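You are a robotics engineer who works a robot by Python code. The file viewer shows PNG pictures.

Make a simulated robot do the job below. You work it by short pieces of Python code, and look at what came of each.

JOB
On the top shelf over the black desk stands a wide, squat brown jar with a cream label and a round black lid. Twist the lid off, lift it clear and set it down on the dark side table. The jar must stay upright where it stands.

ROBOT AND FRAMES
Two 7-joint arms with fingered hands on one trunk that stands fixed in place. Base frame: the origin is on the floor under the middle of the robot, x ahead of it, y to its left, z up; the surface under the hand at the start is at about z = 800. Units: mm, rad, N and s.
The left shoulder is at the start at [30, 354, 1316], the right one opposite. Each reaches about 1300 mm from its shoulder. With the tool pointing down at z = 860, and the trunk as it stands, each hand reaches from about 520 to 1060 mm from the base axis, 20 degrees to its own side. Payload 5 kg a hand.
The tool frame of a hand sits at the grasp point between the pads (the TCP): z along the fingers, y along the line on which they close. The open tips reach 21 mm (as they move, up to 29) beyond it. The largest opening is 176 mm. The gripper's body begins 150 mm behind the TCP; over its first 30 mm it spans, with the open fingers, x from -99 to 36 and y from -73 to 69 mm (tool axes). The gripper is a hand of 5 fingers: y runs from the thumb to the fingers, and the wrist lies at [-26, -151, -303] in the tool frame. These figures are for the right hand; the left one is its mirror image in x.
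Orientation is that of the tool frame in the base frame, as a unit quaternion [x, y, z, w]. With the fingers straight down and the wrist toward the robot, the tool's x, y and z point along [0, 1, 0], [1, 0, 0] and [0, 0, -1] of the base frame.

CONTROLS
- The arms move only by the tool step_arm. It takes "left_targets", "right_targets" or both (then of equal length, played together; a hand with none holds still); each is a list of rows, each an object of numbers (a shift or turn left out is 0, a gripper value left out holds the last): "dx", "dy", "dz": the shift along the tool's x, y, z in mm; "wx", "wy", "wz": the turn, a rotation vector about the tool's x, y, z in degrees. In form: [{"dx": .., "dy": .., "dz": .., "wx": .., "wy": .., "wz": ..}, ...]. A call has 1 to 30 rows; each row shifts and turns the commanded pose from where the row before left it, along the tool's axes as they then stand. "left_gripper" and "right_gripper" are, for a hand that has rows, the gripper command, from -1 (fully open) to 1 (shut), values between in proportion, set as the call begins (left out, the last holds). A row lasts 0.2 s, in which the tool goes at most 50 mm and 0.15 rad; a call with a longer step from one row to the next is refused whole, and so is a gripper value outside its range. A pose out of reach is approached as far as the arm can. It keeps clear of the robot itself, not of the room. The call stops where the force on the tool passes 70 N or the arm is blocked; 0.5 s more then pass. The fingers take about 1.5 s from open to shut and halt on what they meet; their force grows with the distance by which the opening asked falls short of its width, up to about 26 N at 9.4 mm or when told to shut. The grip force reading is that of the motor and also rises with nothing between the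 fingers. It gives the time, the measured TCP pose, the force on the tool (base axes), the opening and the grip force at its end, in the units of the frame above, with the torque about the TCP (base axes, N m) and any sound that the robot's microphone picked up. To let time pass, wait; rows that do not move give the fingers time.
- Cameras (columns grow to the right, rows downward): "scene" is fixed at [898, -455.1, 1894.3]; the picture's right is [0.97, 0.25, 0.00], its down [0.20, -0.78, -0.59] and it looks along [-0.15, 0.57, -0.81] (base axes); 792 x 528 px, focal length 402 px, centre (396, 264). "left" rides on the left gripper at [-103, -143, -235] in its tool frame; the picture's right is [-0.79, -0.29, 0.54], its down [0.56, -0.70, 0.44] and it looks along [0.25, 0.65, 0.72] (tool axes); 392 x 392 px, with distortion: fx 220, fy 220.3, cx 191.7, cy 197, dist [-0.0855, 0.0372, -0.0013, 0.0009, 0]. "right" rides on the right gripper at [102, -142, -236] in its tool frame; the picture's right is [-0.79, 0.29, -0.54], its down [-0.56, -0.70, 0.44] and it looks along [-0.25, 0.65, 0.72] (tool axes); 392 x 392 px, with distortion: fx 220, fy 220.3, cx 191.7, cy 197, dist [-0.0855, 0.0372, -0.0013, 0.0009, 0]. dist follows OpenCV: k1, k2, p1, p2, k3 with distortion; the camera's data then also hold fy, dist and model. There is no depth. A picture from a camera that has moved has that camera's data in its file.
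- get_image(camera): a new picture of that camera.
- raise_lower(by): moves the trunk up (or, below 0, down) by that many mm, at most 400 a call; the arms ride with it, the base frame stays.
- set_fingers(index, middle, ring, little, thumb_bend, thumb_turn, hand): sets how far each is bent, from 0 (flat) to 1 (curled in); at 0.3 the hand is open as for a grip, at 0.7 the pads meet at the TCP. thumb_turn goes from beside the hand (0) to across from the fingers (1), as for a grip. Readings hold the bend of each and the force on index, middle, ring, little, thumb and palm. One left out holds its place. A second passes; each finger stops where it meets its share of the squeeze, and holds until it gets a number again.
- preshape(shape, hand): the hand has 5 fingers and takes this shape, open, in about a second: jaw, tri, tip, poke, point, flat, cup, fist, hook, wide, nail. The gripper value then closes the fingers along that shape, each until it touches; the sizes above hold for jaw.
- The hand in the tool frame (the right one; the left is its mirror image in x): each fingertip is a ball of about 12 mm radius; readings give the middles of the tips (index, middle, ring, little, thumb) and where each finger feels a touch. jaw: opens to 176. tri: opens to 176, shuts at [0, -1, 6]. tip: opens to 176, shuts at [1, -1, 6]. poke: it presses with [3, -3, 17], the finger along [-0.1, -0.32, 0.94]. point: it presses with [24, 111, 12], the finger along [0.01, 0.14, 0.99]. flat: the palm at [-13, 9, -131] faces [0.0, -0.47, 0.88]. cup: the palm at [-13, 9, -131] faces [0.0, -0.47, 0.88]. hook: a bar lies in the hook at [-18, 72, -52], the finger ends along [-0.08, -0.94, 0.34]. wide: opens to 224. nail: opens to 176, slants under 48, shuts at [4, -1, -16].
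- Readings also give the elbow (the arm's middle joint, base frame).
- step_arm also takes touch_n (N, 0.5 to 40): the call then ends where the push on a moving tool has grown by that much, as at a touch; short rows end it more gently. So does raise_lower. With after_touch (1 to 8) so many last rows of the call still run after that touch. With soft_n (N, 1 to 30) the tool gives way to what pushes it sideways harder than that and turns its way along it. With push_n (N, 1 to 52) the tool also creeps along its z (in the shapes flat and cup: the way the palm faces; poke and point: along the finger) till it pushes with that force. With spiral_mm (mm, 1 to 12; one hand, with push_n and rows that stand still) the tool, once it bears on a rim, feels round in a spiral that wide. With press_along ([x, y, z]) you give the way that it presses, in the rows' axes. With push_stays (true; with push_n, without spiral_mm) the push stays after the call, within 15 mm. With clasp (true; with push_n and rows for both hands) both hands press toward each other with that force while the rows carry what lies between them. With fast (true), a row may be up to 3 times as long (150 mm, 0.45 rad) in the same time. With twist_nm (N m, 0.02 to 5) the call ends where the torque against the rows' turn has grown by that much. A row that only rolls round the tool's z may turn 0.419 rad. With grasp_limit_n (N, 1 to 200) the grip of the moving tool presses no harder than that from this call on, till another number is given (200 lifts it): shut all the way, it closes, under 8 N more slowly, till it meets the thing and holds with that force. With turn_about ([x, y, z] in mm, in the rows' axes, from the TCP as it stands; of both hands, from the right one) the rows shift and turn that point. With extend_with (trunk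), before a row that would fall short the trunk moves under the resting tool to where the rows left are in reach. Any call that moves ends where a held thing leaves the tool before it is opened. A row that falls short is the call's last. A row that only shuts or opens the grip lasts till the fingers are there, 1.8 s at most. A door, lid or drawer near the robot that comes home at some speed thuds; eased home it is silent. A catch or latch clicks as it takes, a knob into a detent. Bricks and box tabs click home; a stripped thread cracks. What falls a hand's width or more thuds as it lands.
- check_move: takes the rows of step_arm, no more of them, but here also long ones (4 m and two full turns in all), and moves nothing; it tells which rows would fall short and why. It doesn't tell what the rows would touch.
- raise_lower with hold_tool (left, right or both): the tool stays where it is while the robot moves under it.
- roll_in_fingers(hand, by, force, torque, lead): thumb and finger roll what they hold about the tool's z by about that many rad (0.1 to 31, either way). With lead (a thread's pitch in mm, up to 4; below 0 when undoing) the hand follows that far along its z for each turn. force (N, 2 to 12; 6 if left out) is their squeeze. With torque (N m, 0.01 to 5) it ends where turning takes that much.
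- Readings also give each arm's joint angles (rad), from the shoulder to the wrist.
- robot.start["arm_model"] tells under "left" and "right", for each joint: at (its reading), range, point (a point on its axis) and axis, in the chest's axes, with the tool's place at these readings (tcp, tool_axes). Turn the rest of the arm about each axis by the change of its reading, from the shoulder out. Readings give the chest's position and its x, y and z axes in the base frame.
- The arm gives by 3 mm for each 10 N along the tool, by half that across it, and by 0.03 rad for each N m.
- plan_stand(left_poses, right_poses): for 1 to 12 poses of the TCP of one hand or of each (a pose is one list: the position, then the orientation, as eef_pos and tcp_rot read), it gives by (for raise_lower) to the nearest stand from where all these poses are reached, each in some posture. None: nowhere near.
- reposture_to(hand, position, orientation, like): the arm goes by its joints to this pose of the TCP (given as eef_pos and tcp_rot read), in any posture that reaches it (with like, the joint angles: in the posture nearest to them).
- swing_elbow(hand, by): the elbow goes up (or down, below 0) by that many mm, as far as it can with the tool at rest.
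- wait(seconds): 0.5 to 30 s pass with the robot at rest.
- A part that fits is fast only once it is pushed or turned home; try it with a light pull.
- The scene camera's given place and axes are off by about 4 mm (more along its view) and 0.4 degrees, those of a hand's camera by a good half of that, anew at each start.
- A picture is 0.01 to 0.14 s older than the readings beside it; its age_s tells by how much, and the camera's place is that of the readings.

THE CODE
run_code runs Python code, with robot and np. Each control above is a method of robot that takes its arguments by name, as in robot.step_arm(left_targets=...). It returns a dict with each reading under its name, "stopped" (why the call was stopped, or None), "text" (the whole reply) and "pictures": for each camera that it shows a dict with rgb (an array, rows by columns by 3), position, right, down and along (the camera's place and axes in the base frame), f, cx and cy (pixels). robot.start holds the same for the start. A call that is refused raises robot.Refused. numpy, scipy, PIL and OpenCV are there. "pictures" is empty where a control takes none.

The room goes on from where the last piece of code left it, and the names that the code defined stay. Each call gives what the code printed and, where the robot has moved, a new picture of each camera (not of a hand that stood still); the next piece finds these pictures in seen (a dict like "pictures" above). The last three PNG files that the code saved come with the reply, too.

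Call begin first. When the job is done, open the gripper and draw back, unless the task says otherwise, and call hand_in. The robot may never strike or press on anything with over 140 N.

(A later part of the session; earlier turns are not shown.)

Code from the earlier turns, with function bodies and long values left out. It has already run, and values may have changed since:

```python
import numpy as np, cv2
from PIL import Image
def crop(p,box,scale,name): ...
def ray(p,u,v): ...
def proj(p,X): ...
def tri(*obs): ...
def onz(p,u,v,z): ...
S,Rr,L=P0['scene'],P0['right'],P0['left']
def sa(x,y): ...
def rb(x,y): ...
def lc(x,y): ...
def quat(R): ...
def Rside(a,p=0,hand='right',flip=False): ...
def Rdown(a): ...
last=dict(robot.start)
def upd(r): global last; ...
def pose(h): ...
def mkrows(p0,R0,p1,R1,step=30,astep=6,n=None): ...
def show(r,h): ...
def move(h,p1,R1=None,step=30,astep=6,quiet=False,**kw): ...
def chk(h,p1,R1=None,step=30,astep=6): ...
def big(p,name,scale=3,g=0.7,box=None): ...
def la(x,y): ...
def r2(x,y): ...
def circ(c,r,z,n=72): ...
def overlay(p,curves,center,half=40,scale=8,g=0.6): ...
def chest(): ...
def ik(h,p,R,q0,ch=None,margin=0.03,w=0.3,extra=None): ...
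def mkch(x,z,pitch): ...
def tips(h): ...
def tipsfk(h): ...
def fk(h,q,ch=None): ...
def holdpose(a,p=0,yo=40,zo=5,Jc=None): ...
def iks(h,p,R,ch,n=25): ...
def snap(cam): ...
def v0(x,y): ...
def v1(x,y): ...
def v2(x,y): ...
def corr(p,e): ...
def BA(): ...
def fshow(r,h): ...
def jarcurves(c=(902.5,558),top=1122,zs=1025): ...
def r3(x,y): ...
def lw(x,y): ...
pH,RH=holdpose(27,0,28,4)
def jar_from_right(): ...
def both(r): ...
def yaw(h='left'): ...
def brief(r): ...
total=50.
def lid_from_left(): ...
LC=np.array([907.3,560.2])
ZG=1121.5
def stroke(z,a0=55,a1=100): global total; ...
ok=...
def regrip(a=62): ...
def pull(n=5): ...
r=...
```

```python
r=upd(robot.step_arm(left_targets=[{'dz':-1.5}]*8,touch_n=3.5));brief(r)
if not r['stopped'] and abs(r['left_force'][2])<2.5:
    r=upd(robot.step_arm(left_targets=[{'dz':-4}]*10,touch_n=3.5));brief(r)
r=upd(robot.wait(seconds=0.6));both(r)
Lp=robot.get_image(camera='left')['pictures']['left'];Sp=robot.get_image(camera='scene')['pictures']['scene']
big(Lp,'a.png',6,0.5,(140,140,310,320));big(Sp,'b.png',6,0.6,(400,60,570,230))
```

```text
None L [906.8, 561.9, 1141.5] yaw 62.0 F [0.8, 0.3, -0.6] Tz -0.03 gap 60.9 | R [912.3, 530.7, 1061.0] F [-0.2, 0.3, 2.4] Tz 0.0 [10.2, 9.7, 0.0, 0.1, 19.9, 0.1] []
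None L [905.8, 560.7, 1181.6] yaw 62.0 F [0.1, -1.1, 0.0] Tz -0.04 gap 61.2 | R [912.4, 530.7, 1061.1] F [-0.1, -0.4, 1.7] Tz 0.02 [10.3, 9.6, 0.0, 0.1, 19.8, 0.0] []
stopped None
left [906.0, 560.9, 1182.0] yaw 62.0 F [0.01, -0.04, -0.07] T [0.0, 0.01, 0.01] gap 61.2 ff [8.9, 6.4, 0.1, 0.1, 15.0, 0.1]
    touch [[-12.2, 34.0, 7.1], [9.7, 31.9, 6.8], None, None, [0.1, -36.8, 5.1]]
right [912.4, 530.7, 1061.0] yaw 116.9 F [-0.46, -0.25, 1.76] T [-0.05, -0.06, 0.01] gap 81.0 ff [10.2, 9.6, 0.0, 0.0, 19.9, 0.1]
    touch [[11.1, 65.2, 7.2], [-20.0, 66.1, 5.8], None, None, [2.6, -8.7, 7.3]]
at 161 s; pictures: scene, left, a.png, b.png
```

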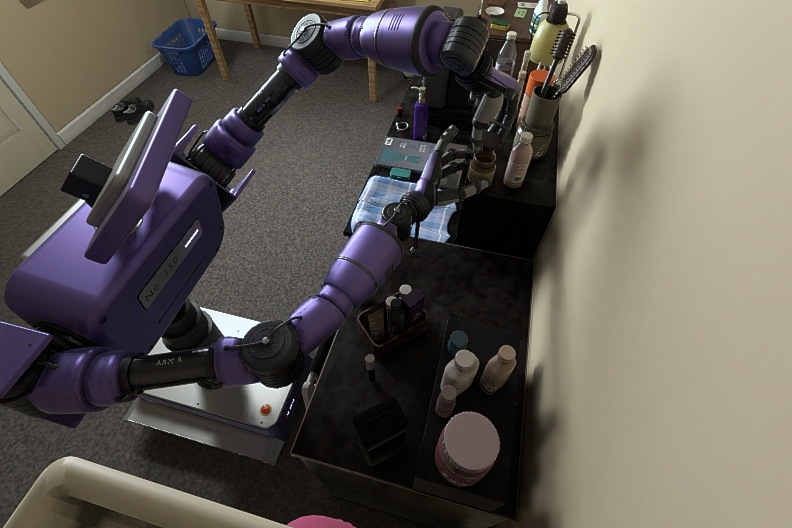

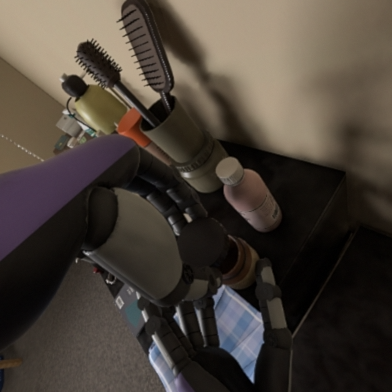

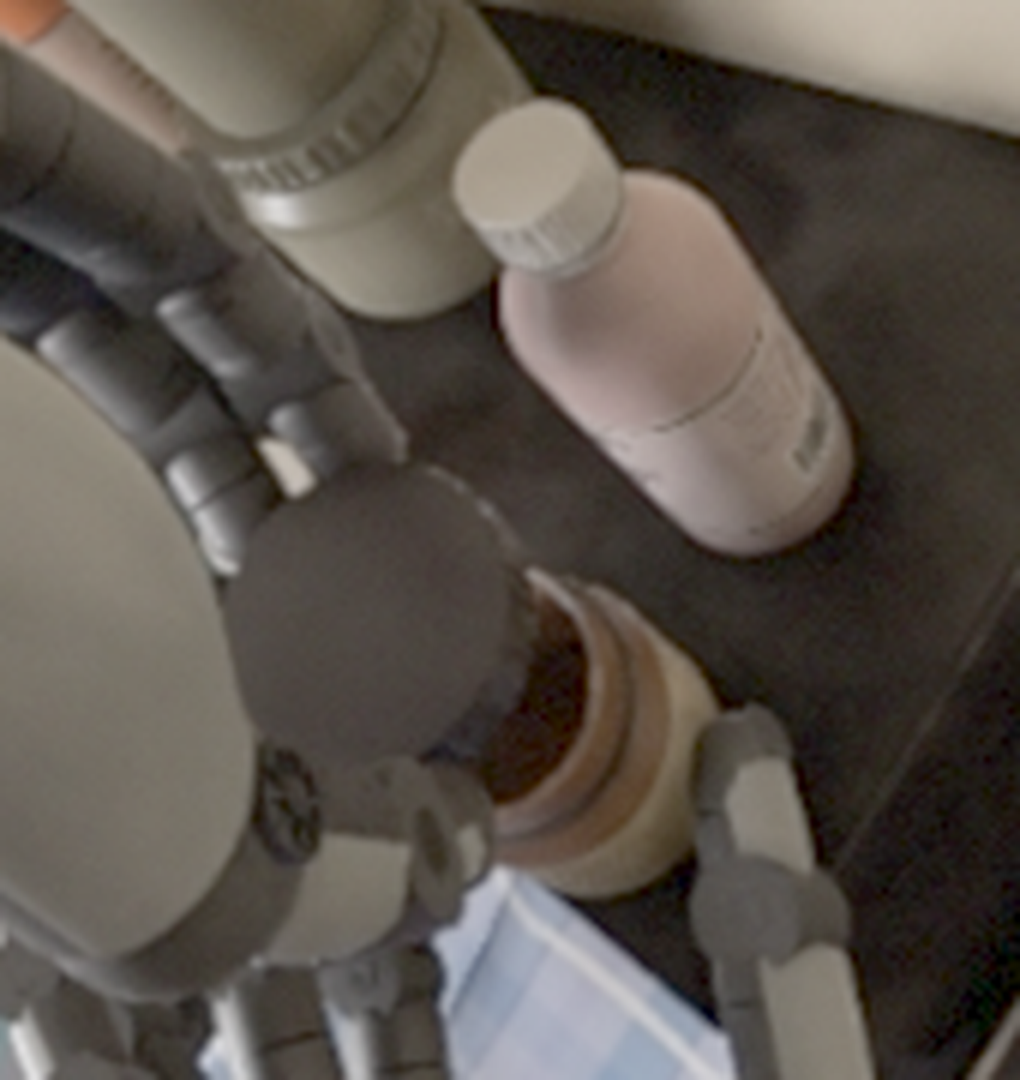

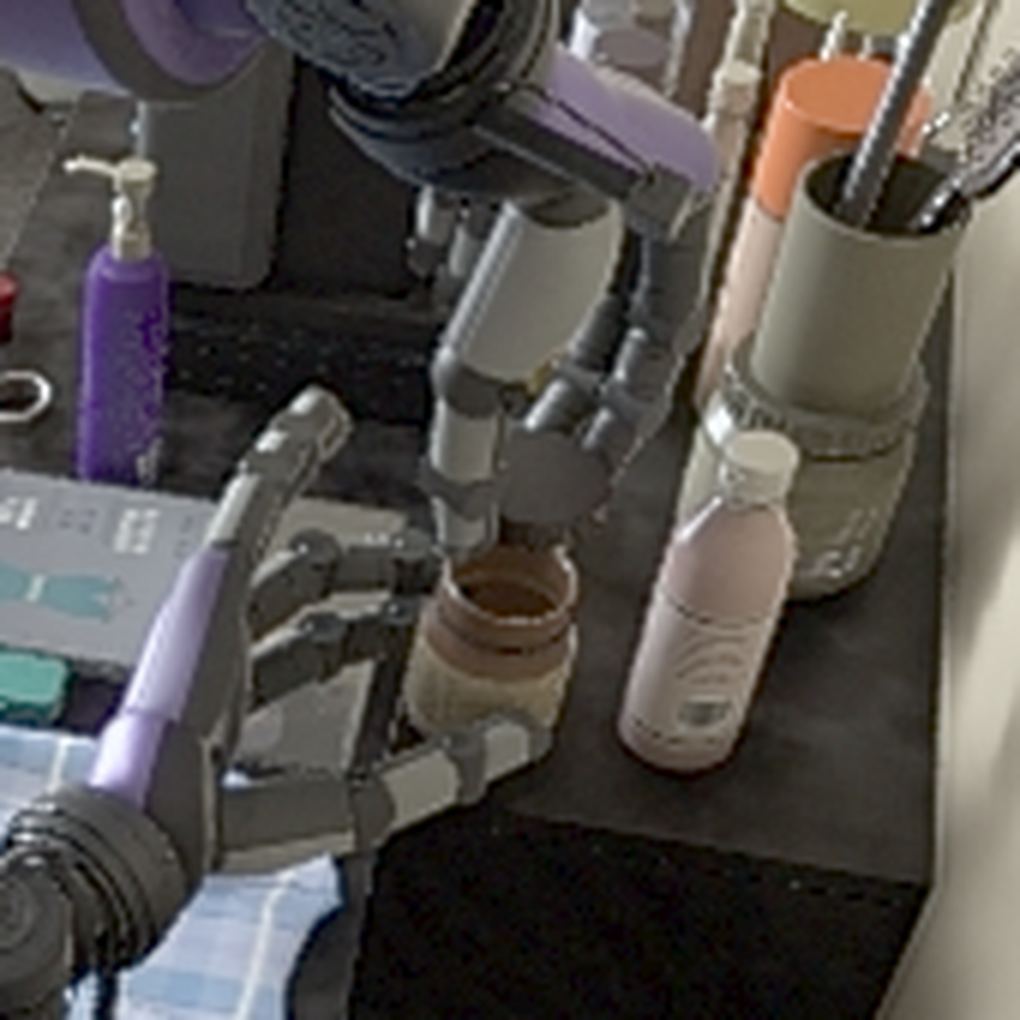

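```python
r=move('left',[900,565,1230],Rdown(55),step=15,quiet=True);brief(r)
r=move('left',[780,730,1230],Rdown(35),step=20,quiet=True);brief(r)
r=upd(robot.set_fingers(hand='right',index=.31,middle=.31,thumb_bend=.58))
r=upd(robot.wait(seconds=1));fshow(r,'right');both(r)
t=tips('right');print(t,np.linalg.norm(t[:,:2]-[906.5,559],axis=1))
Lp=robot.get_image(camera='left')['pictures']['left'];big(Lp,'a.png',5,0.6,(240,100,392,320))
```

```text
None L [898.8, 563.9, 1229.7] yaw 54.7 F [0.1, 0.6, -0.8] Tz 0.02 gap 61.2 | R [912.4, 530.9, 1060.9] F [0.3, -1.0, 2.3] Tz 0.0 [10.1, 9.8, 0.0, 0.0, 20.1, 0.0] []
None L [780.9, 728.7, 1230.7] yaw 35.3 F [-0.9, -1.3, 0.6] Tz -0.01 gap 60.8 | R [912.3, 530.7, 1061.0] F [0.4, 0.2, 2.8] Tz 0.04 [10.4, 9.8, 0.1, 0.0, 19.6, 0.0] []
None fingers [0.31, 0.31, 0.0, 0.0, 0.33, 1.0] gap 137.8 F [0.0, 0.1, 0.1, 0.0, 0.0, 0.0]
    [[10.5, 98.2, 6.4], [-19.2, 98.2, 6.2], [-56.9, 171.2, -42.1], [-92.3, 134.0, -63.2], [-1.3, -54.0, 4.5]]
stopped None
left [780.5, 730.1, 1230.7] yaw 35.5 F [0.12, 0.08, -0.34] T [-0.01, -0.01, 0.03] gap 60.5 ff [9.3, 5.7, 0.0, 0.0, 14.4, 0.0]
    touch [[-11.6, 34.3, 7.1], [10.0, 32.4, 7.0], None, None, [0.4, -36.7, 5.1]]
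right [912.5, 530.9, 1060.5] yaw 116.9 F [-0.12, 0.1, -0.06] T [-0.03, -0.07, 0.01] gap 137.8 ff [0.0, 0.1, 0.1, 0.0, 0.0, 0.0]
    touch None
[[ 873.785  621.389 1050.137]
 [ 873.616  621.257 1079.837]
 [ 797.532  664.462 1117.621]
 [ 795.552  621.693 1152.963]
 [ 940.94   484.774 1061.727]] [ 70.446  70.408 151.646 127.435  81.827]
at 167 s; pictures: scene, right, left, a.png
```

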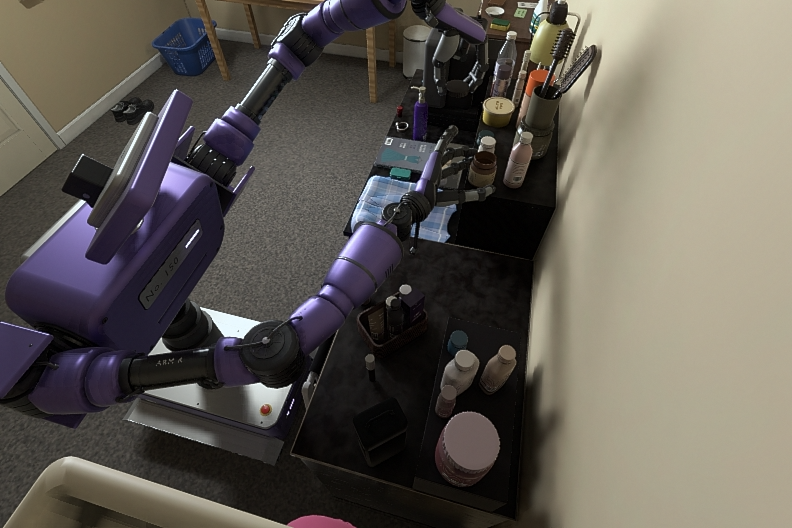

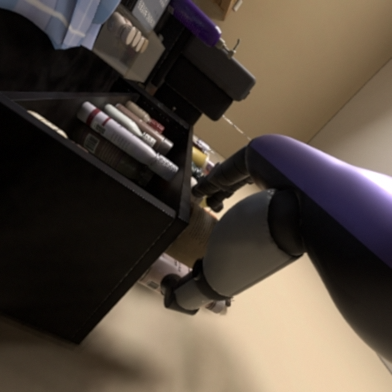

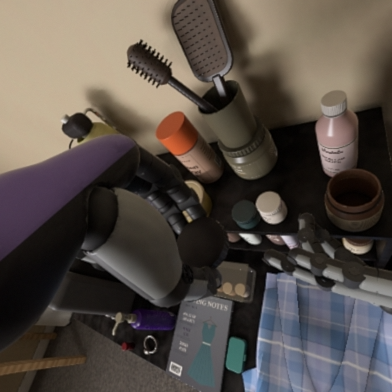

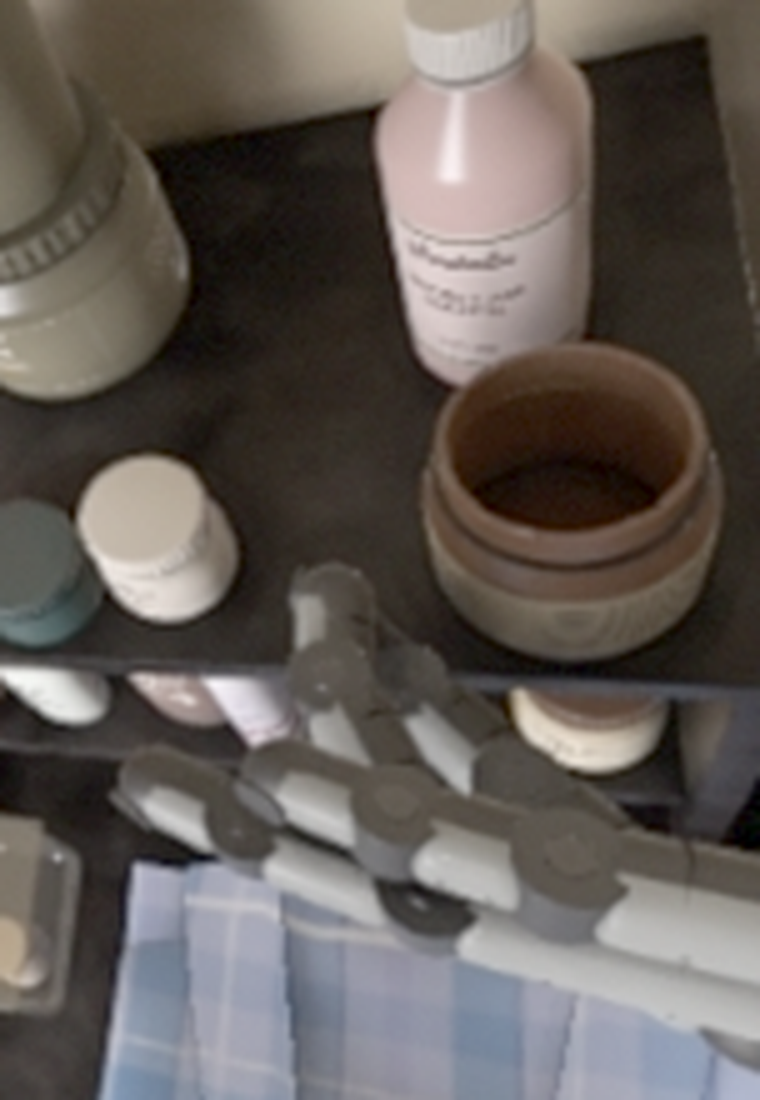

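```python
p,R=pose('right')
r=move('right',p+[0,0,110]-R[:,2]*20,RH,step=10,touch_n=5,quiet=True);brief(r)
if not r['stopped']:
    r=move('right',[830,380,1210],Rside(27,0,flip=True),step=25,quiet=True);brief(r)
    chk('right',[800,200,1290],Rside(20,0,flip=True))
    r=move('right',[800,200,1290],Rside(20,0,flip=True),step=25);
    r=upd(robot.raise_lower(by=150,hold_tool='left'));show(r,'right');show(r,'left')
```

```text
None L [780.3, 730.2, 1230.7] yaw 35.5 F [-0.4, 0.8, -0.2] Tz -0.03 gap 60.7 | R [894.6, 520.5, 1171.7] F [-0.1, -0.5, 0.6] Tz -0.02 [0.0, 0.0, 0.0, 0.1, 0.1, 0.1] []
None L [781.6, 729.9, 1231.4] yaw 35.5 F [0.8, 0.5, -0.1] Tz -0.01 gap 60.7 | R [830.2, 380.0, 1210.1] F [0.3, 0.2, 0.5] Tz 0.05 [0.1, 0.0, 0.1, 0.0, 0.0, 0.0] []
every row is in reach
right fingertips at the last pose, as now bent (base frame): [[773.0, 296.0, 1280.0], [772.0, 296.0, 1309.0], [702.0, 348.0, 1347.0], [694.0, 305.0, 1383.0], [833.0, 123.0, 1298.0]]
stopped: None
  right eef_pos [798.4, 200.4, 1290.9]
  right tcp_rot [-0.123, 0.697, 0.126, 0.695]
  right force [1.2, -0.4, -0.6]
  right torque [-0.02, -0.03, 0.05]
  right finger_gap 168.4
  right grip_force 0.1
  right finger forces [0.0, 0.1, 0.0, 0.0, 0.0, 0.0]
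  right joint angles [2.375, 0.368, -1.684, 1.88, 0.44, -0.466, 0.131]
  right elbow [464.9, -500.0, 1332.9]
  chest [66.1, -0.5, 1066.8] [[0.977, 0.0, -0.2135], [0.0, 1.0, -0.0002], [0.2135, 0.0002, 0.977]]
stopped: None
  right eef_pos [800.6, 201.7, 1439.8]
  right tcp_rot [-0.123, 0.697, 0.119, 0.696]
  right force [1.0, 0.6, -0.8]
  right torque [0.0, 0.04, -0.03]
  right finger_gap 168.4
  right grip_force 0.1
  right finger forces [0.1, 0.0, 0.0, 0.1, 0.1, 0.0]
  right joint angles [2.044, 0.358, -1.463, 1.822, 0.641, -0.538, -0.278]
  right elbow [486.3, -497.0, 1400.0]
  chest [39.5, 0.8, 1214.4] [[0.9949, 0.0, -0.1004], [0.0, 1.0, -0.0004], [0.1004, 0.0004, 0.9949]]
stopped: None
  left eef_pos [783.0, 730.1, 1228.9]
  left tcp_rot [0.458, 0.889, 0.002, 0.001]
  left force [0.0, 0.1, -0.5]
  left torque [-0.02, 0.07, 0.0]
  left finger_gap 60.5
  left grip_force 14.8
  left finger forces [10.0, 6.3, 0.0, 0.0, 14.9, 0.0]
  left joint angles [2.531, 1.143, -2.058, 1.564, 1.367, -1.504, 0.937]
  left elbow [205.8, 794.6, 1381.8]
  chest [39.5, 0.8, 1214.4] [[0.9949, 0.0, -0.1004], [0.0, 1.0, -0.0004], [0.1004, 0.0004, 0.9949]]
at 179 s; pictures: scene, right
```

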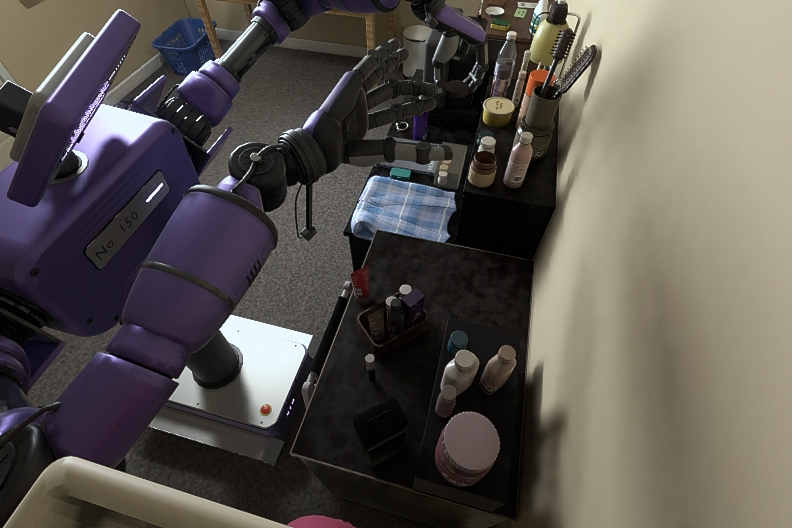

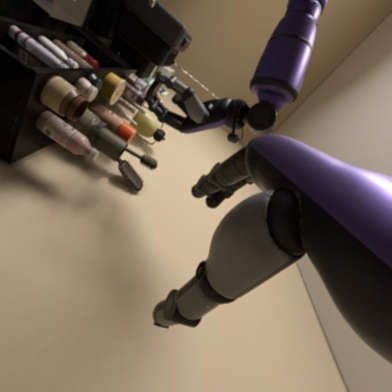

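```python
r=upd(robot.preshape(shape='jaw',hand='right'))
way=[([700,640,1150],15),([700,520,1020],0),([720,360,960],0),([790,335,880],0)]
p0,R0=pose('left');rows=[]
for p,a in way:
    rows+=mkrows(p0,R0,np.array(p,float),Rdown(a),step=45,astep=8);p0,R0=np.array(p,float),Rdown(a)
rows+=mkrows(p0,R0,np.array([790,335,815.]),R0)
t=robot.check_move(left_targets=rows)['text'];print(len(rows),t)
if t.startswith('every'):
    for p,a in way:
        r=move('left',p,Rdown(a),step=20,quiet=True);brief(r);print(r['left_elbow'],r['left_joint angles'])
        if r['stopped']:break
```

```text
18 every row is in reach
left fingertips at the last pose, as now bent (base frame): [[829.0, 320.0, 807.0], [827.0, 350.0, 807.0], [779.0, 379.0, 928.0], [777.0, 400.0, 937.0], [738.0, 335.0, 809.0]]
None L [698.0, 642.6, 1148.4] yaw 15.0 F [0.1, 0.2, 0.5] Tz -0.03 gap 60.5 | R [799.1, 202.0, 1442.1] F [0.2, 1.0, 0.1] Tz -0.04 [0.0, 0.1, 0.0, 0.0, 0.0, 0.0] []
[138.7, 835.9, 1305.0] [2.515, 1.37, -2.016, 1.941, 1.386, -1.419, 0.799]
None L [697.4, 517.4, 1021.8] yaw 0.1 F [-0.4, 0.7, 1.3] Tz -0.01 gap 60.5 | R [799.2, 201.8, 1441.9] F [0.1, -0.6, 0.0] Tz -0.04 [0.1, 0.0, 0.1, 0.0, 0.0, 0.0] []
[171.6, 829.9, 1299.9] [2.368, 1.321, -2.108, 2.105, 1.335, -1.155, 0.834]
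None L [720.7, 359.4, 959.1] yaw -0.2 F [-0.3, -1.2, 0.7] Tz 0.02 gap 60.5 | R [799.0, 201.4, 1441.1] F [0.9, -0.5, 0.5] Tz 0.01 [0.0, 0.0, 0.0, 0.0, 0.0, 0.0] []
[297.2, 761.4, 1356.6] [2.215, 1.014, -2.114, 2.171, 1.136, -1.1, 1.274]
None L [790.0, 334.9, 880.1] yaw -0.3 F [0.2, 1.0, 0.3] Tz 0.0 gap 60.5 | R [800.1, 200.9, 1440.2] F [0.7, 0.0, -0.3] Tz 0.06 [0.0, 0.0, 0.1, 0.0, 0.1, 0.0] []
[365.4, 718.5, 1337.7] [2.051, 0.876, -2.131, 1.993, 1.037, -0.981, 1.326]
at 191 s; pictures: scene, left
```

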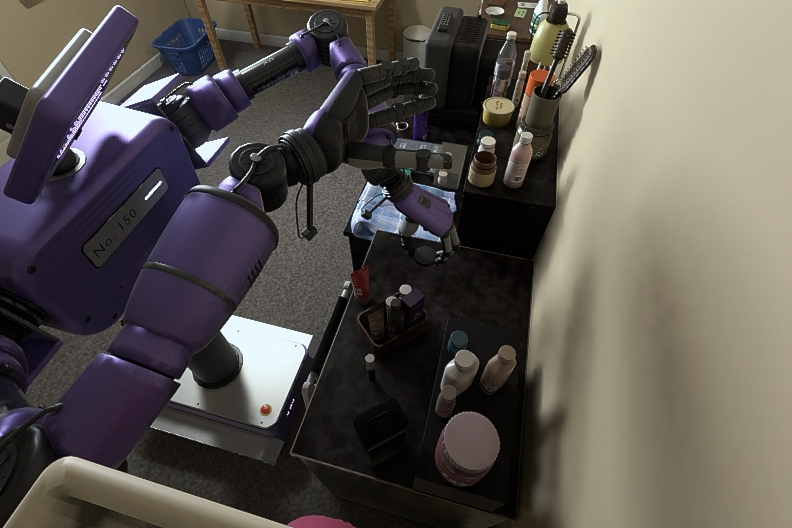

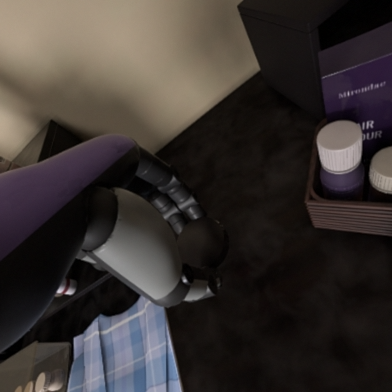

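```python
r=move('left',[790,335,838],Rdown(0),step=7,touch_n=4,quiet=True);brief(r)
if not r['stopped']:
    r=upd(robot.step_arm(left_targets=[{'dz':1.2}]*26,touch_n=2.5));brief(r)
r=upd(robot.wait(seconds=0.7));both(r);print(tips('left'))
Lp=robot.get_image(camera='left')['pictures']['left'];Sp=robot.get_image(camera='scene')['pictures']['scene']
big(Lp,'a.png',6,0.45,(130,160,280,320));big(Sp,'b.png',8,0.5,(370,210,490,320))
```

```text
None L [790.7, 333.7, 839.4] yaw 0.2 F [-0.8, 0.0, -1.0] Tz -0.01 gap 62.1 | R [799.9, 200.3, 1440.1] F [-0.4, -0.2, -1.2] Tz 0.03 [0.0, 0.0, 0.0, 0.1, 0.0, 0.0] []
stopped in row 17 (left hand): the force on the tool changed by as much as was asked; the commanded pose now lies on the row's line, as far along as the tool got L [790.4, 333.5, 822.6] yaw 0.2 F [0.1, -0.2, 0.3] Tz -0.02 gap 62.1 | R [799.5, 199.9, 1441.2] F [0.2, -0.8, 0.1] Tz 0.03 [0.0, 0.1, 0.0, 0.1, 0.0, 0.0] []
stopped None
left [790.5, 333.6, 822.6] yaw 0.2 F [-0.27, 0.1, 0.66] T [-0.01, 0.02, -0.03] gap 62.1 ff [9.8, 4.8, 0.1, 0.0, 16.1, 0.0]
    touch [[-13.0, 35.0, 6.8], [9.7, 32.6, 6.3], None, None, [0.7, -38.2, 6.4]]
right [799.7, 200.0, 1441.1] yaw 109.7 F [-0.08, -0.33, -0.21] T [0.0, 0.02, 0.02] gap 167.1 ff [0.0, 0.1, 0.0, 0.1, 0.1, 0.0]
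    touch None
[[832.719 318.079 816.558]
 [830.176 349.568 817.637]
 [781.647 377.465 936.63 ]
 [779.674 398.657 946.414]
 [742.244 333.595 817.191]]
at 202 s; pictures: scene, left, a.png, b.png
```

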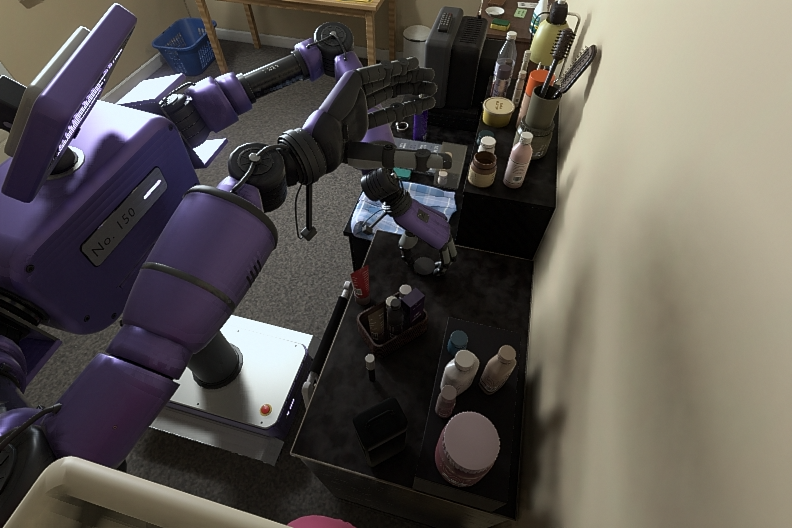

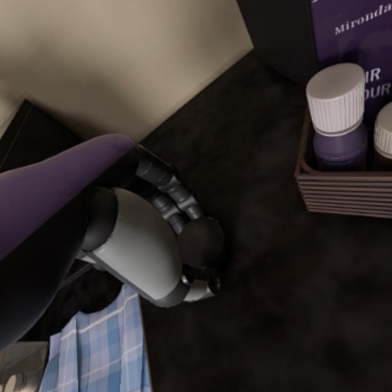

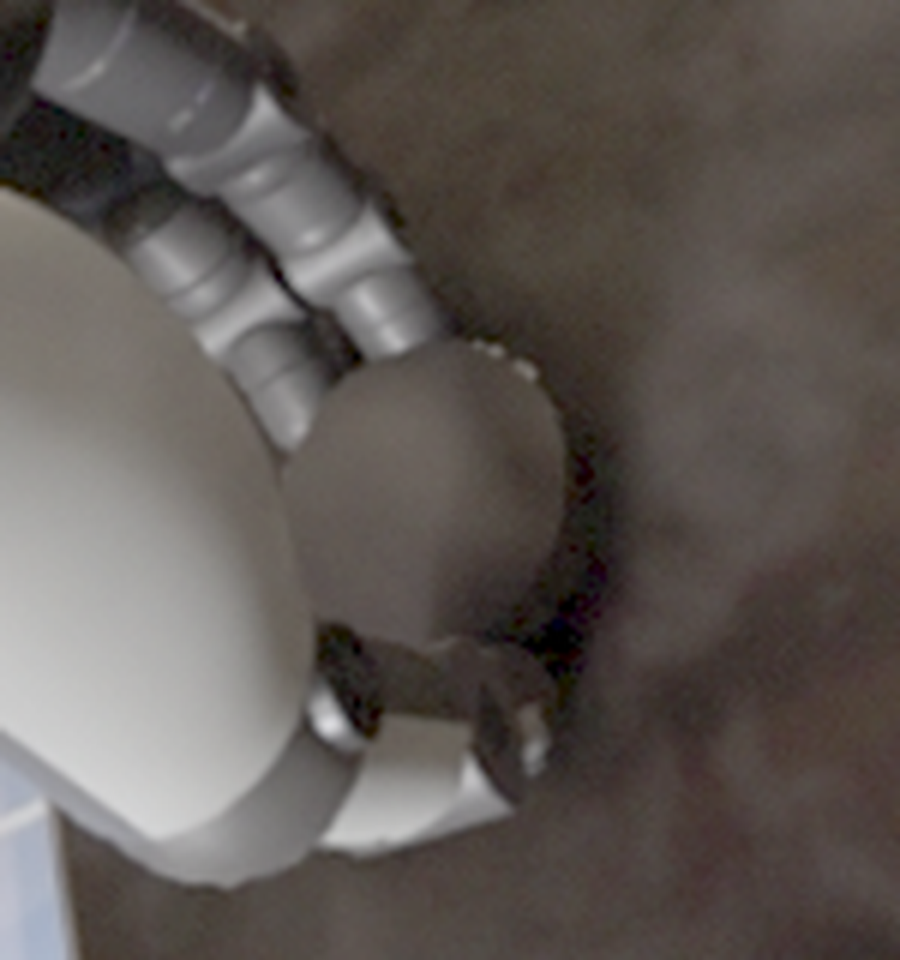

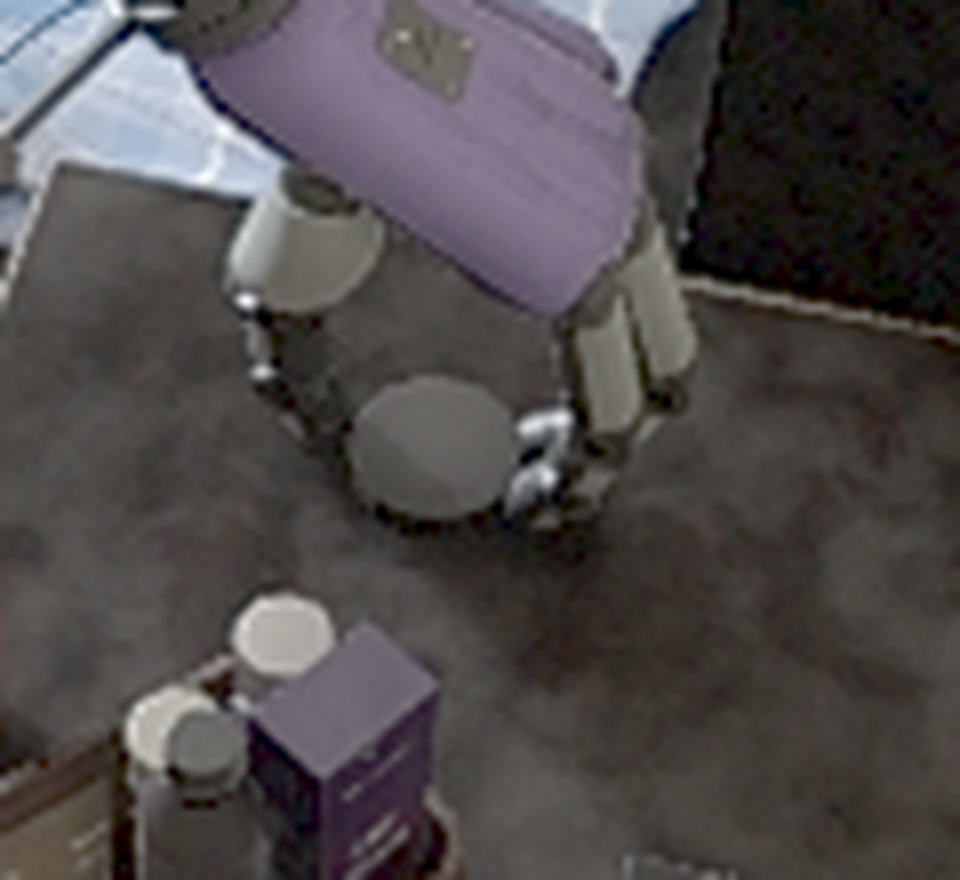

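```python
r=upd(robot.step_arm(left_targets=[{'dz':0.4}]*3,touch_n=2));brief(r)
r=upd(robot.wait(seconds=0.6));both(r)
r=upd(robot.step_arm(left_targets=[{}],left_gripper=-0.1));brief(r)
r=upd(robot.wait(seconds=0.5));fshow(r,'left')
if r['left_finger_gap']>85:
    r=upd(robot.step_arm(left_targets=[{'dz':-4}]*6+[{'dz':-12}]*7));brief(r)
Lp=robot.get_image(camera='left')['pictures']['left'];Sp=robot.get_image(camera='scene')['pictures']['scene']
big(Lp,'a.png',5,0.45,(130,160,320,350));big(Sp,'b.png',8,0.5,(370,210,490,320))
```

```text
stopped in row 3 (left hand): the force on the tool changed by as much as was asked; the commanded pose now lies on the row's line, as far along as the tool got L [790.2, 333.9, 822.7] yaw 0.2 F [-0.2, 0.1, 0.1] Tz -0.01 gap 61.7 | R [799.6, 199.4, 1441.2] F [-0.8, -0.5, -0.1] Tz -0.01 [0.1, 0.1, 0.1, 0.1, 0.0, 0.1] []
stopped None
left [790.2, 333.7, 822.7] yaw 0.2 F [-0.28, -0.04, 0.47] T [0.03, 0.02, -0.02] gap 61.7 ff [10.2, 6.1, 0.0, 0.1, 15.4, 0.1]
    touch [[-12.6, 33.7, 6.9], [9.6, 32.1, 7.0], None, None, [0.3, -38.7, 6.2]]
right [799.6, 199.4, 1441.2] yaw 109.7 F [0.15, 0.01, -0.22] T [0.0, 0.03, -0.03] gap 167.1 ff [0.0, 0.0, 0.1, 0.0, 0.0, 0.1]
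    touch None
None L [790.2, 333.7, 822.6] yaw 0.3 F [0.7, -0.6, 0.6] Tz -0.03 gap 96.8 | R [799.6, 199.4, 1441.2] F [-0.1, -0.5, 0.0] Tz 0.05 [0.0, 0.0, 0.1, 0.1, 0.0, 0.0] []
None tri [0.48, 0.48, 0.95, 0.96, 0.47, 1.0] gap 96.8 F [0.0, 0.0, 0.0, 0.0, 0.0, 0.0]
    [[-14.5, 60.9, 6.8], [15.3, 60.6, 7.2], [44.4, -11.9, -97.2], [63.4, -13.7, -108.1], [0.6, -63.4, 6.6]]
None L [789.7, 335.2, 931.0] yaw 0.3 F [-0.1, -0.3, 0.6] Tz -0.03 gap 96.8 | R [799.1, 199.5, 1441.4] F [-0.4, -0.3, 0.1] Tz -0.05 [0.0, 0.1, 0.0, 0.0, 0.1, 0.0] []
at 215 s; pictures: scene, left, a.png, b.png
```

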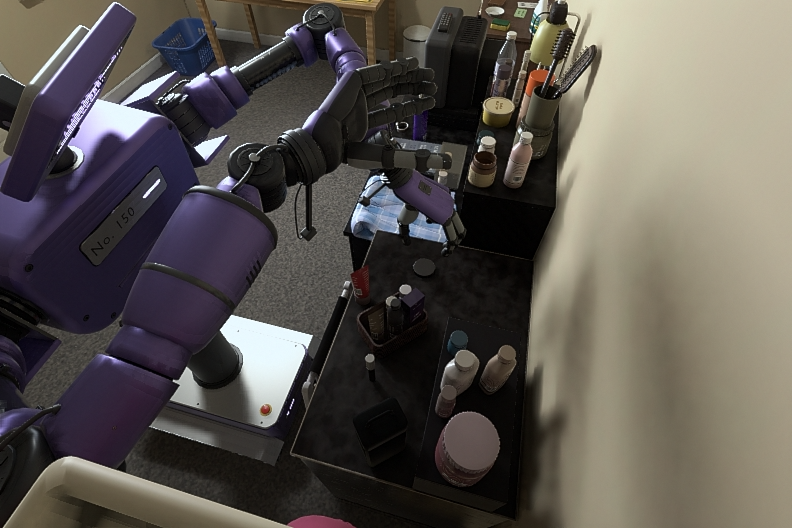

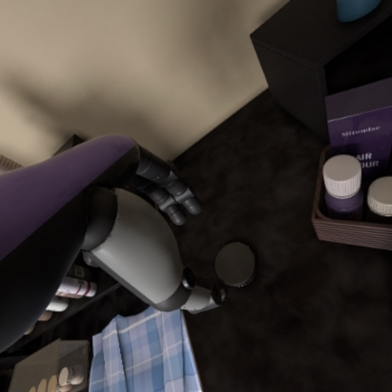

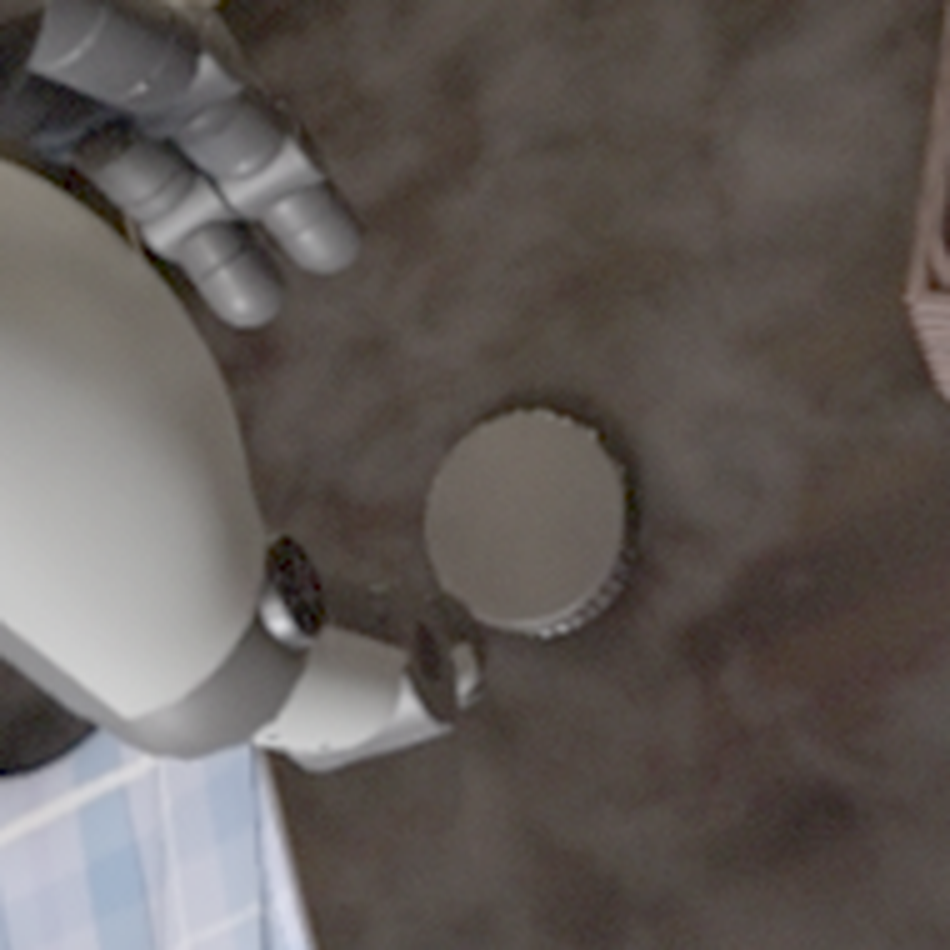

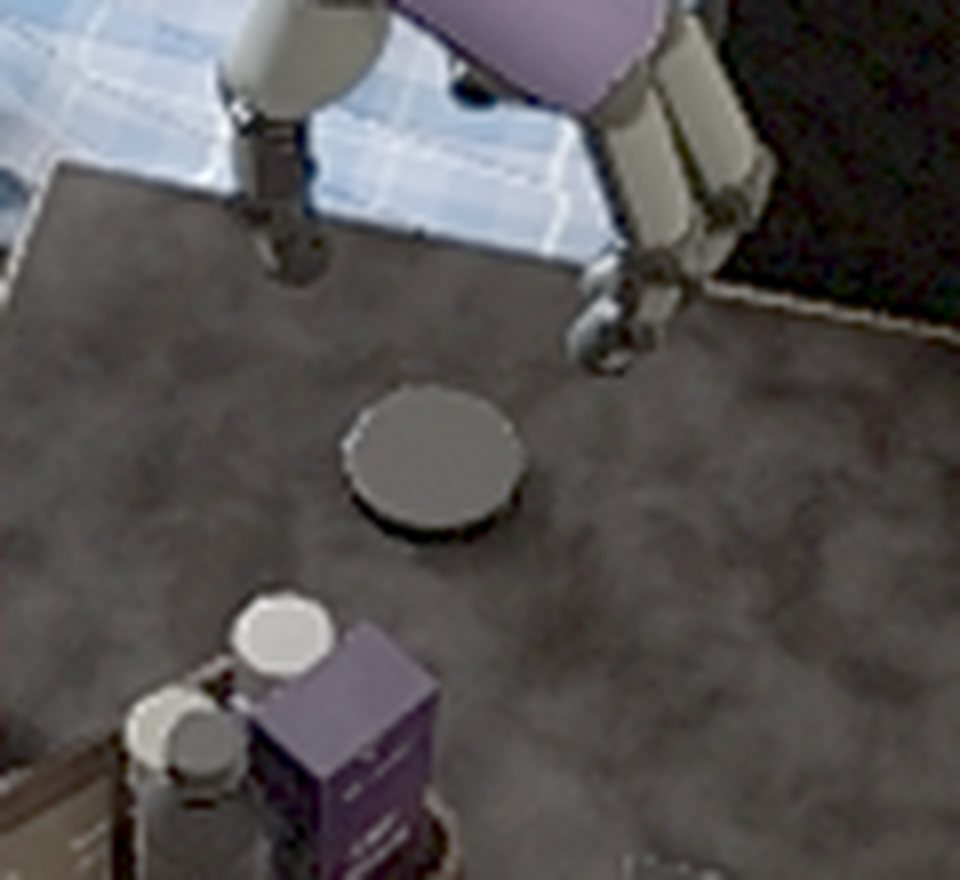

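```python
for p,a in [([710,380,1000],0),([670,560,1060],0),([640,640,1200],0)]:
    r=move('left',p,Rdown(a),step=25,quiet=True);brief(r)
    if r['stopped']:break
r=upd(robot.step_arm(left_targets=[{}],left_gripper=-1))
r=upd(robot.wait(seconds=1))
Sf=robot.get_image(camera='scene')['pictures']['scene'];Lf=robot.get_image(camera='left')['pictures']['left']
def g(p,box,sc):
    im=Image.fromarray(((np.asarray(p['rgb'])/255.)**0.6*255).astype(np.uint8)).crop(box);return np.array(im.resize((im.width*sc,im.height*sc),Image.LANCZOS))
Image.fromarray(np.hstack([g(S,(440,10,610,220),5),g(Sf,(440,10,610,220),5)])).save('a.png')
Image.fromarray(np.hstack([g(S,(280,160,560,520),3),g(Sf,(280,160,560,520),3)])).save('b.png')
big(Lf,'c.png',3,0.6)
```

```text
None L [709.7, 376.8, 1000.1] yaw -0.2 F [0.0, 0.7, -1.4] Tz 0.02 gap 96.8 | R [799.4, 199.4, 1441.3] F [-0.6, -0.1, 0.4] Tz -0.02 [0.0, 0.1, 0.0, 0.0, 0.0, 0.0] []
None L [671.1, 562.0, 1060.2] yaw 0.0 F [0.2, 0.1, -0.6] Tz 0.03 gap 96.8 | R [799.5, 199.3, 1440.7] F [-0.4, -1.0, -0.6] Tz 0.02 [0.0, 0.1, 0.0, 0.0, 0.0, 0.1] []
None L [639.2, 639.9, 1200.9] yaw 0.0 F [0.6, 0.5, -0.3] Tz 0.01 gap 96.8 | R [799.4, 199.7, 1440.4] F [1.4, -0.6, -0.1] Tz 0.01 [0.1, 0.1, 0.0, 0.1, 0.0, 0.0] []
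at 228 s; pictures: scene, left, a.png, b.png, c.png
```

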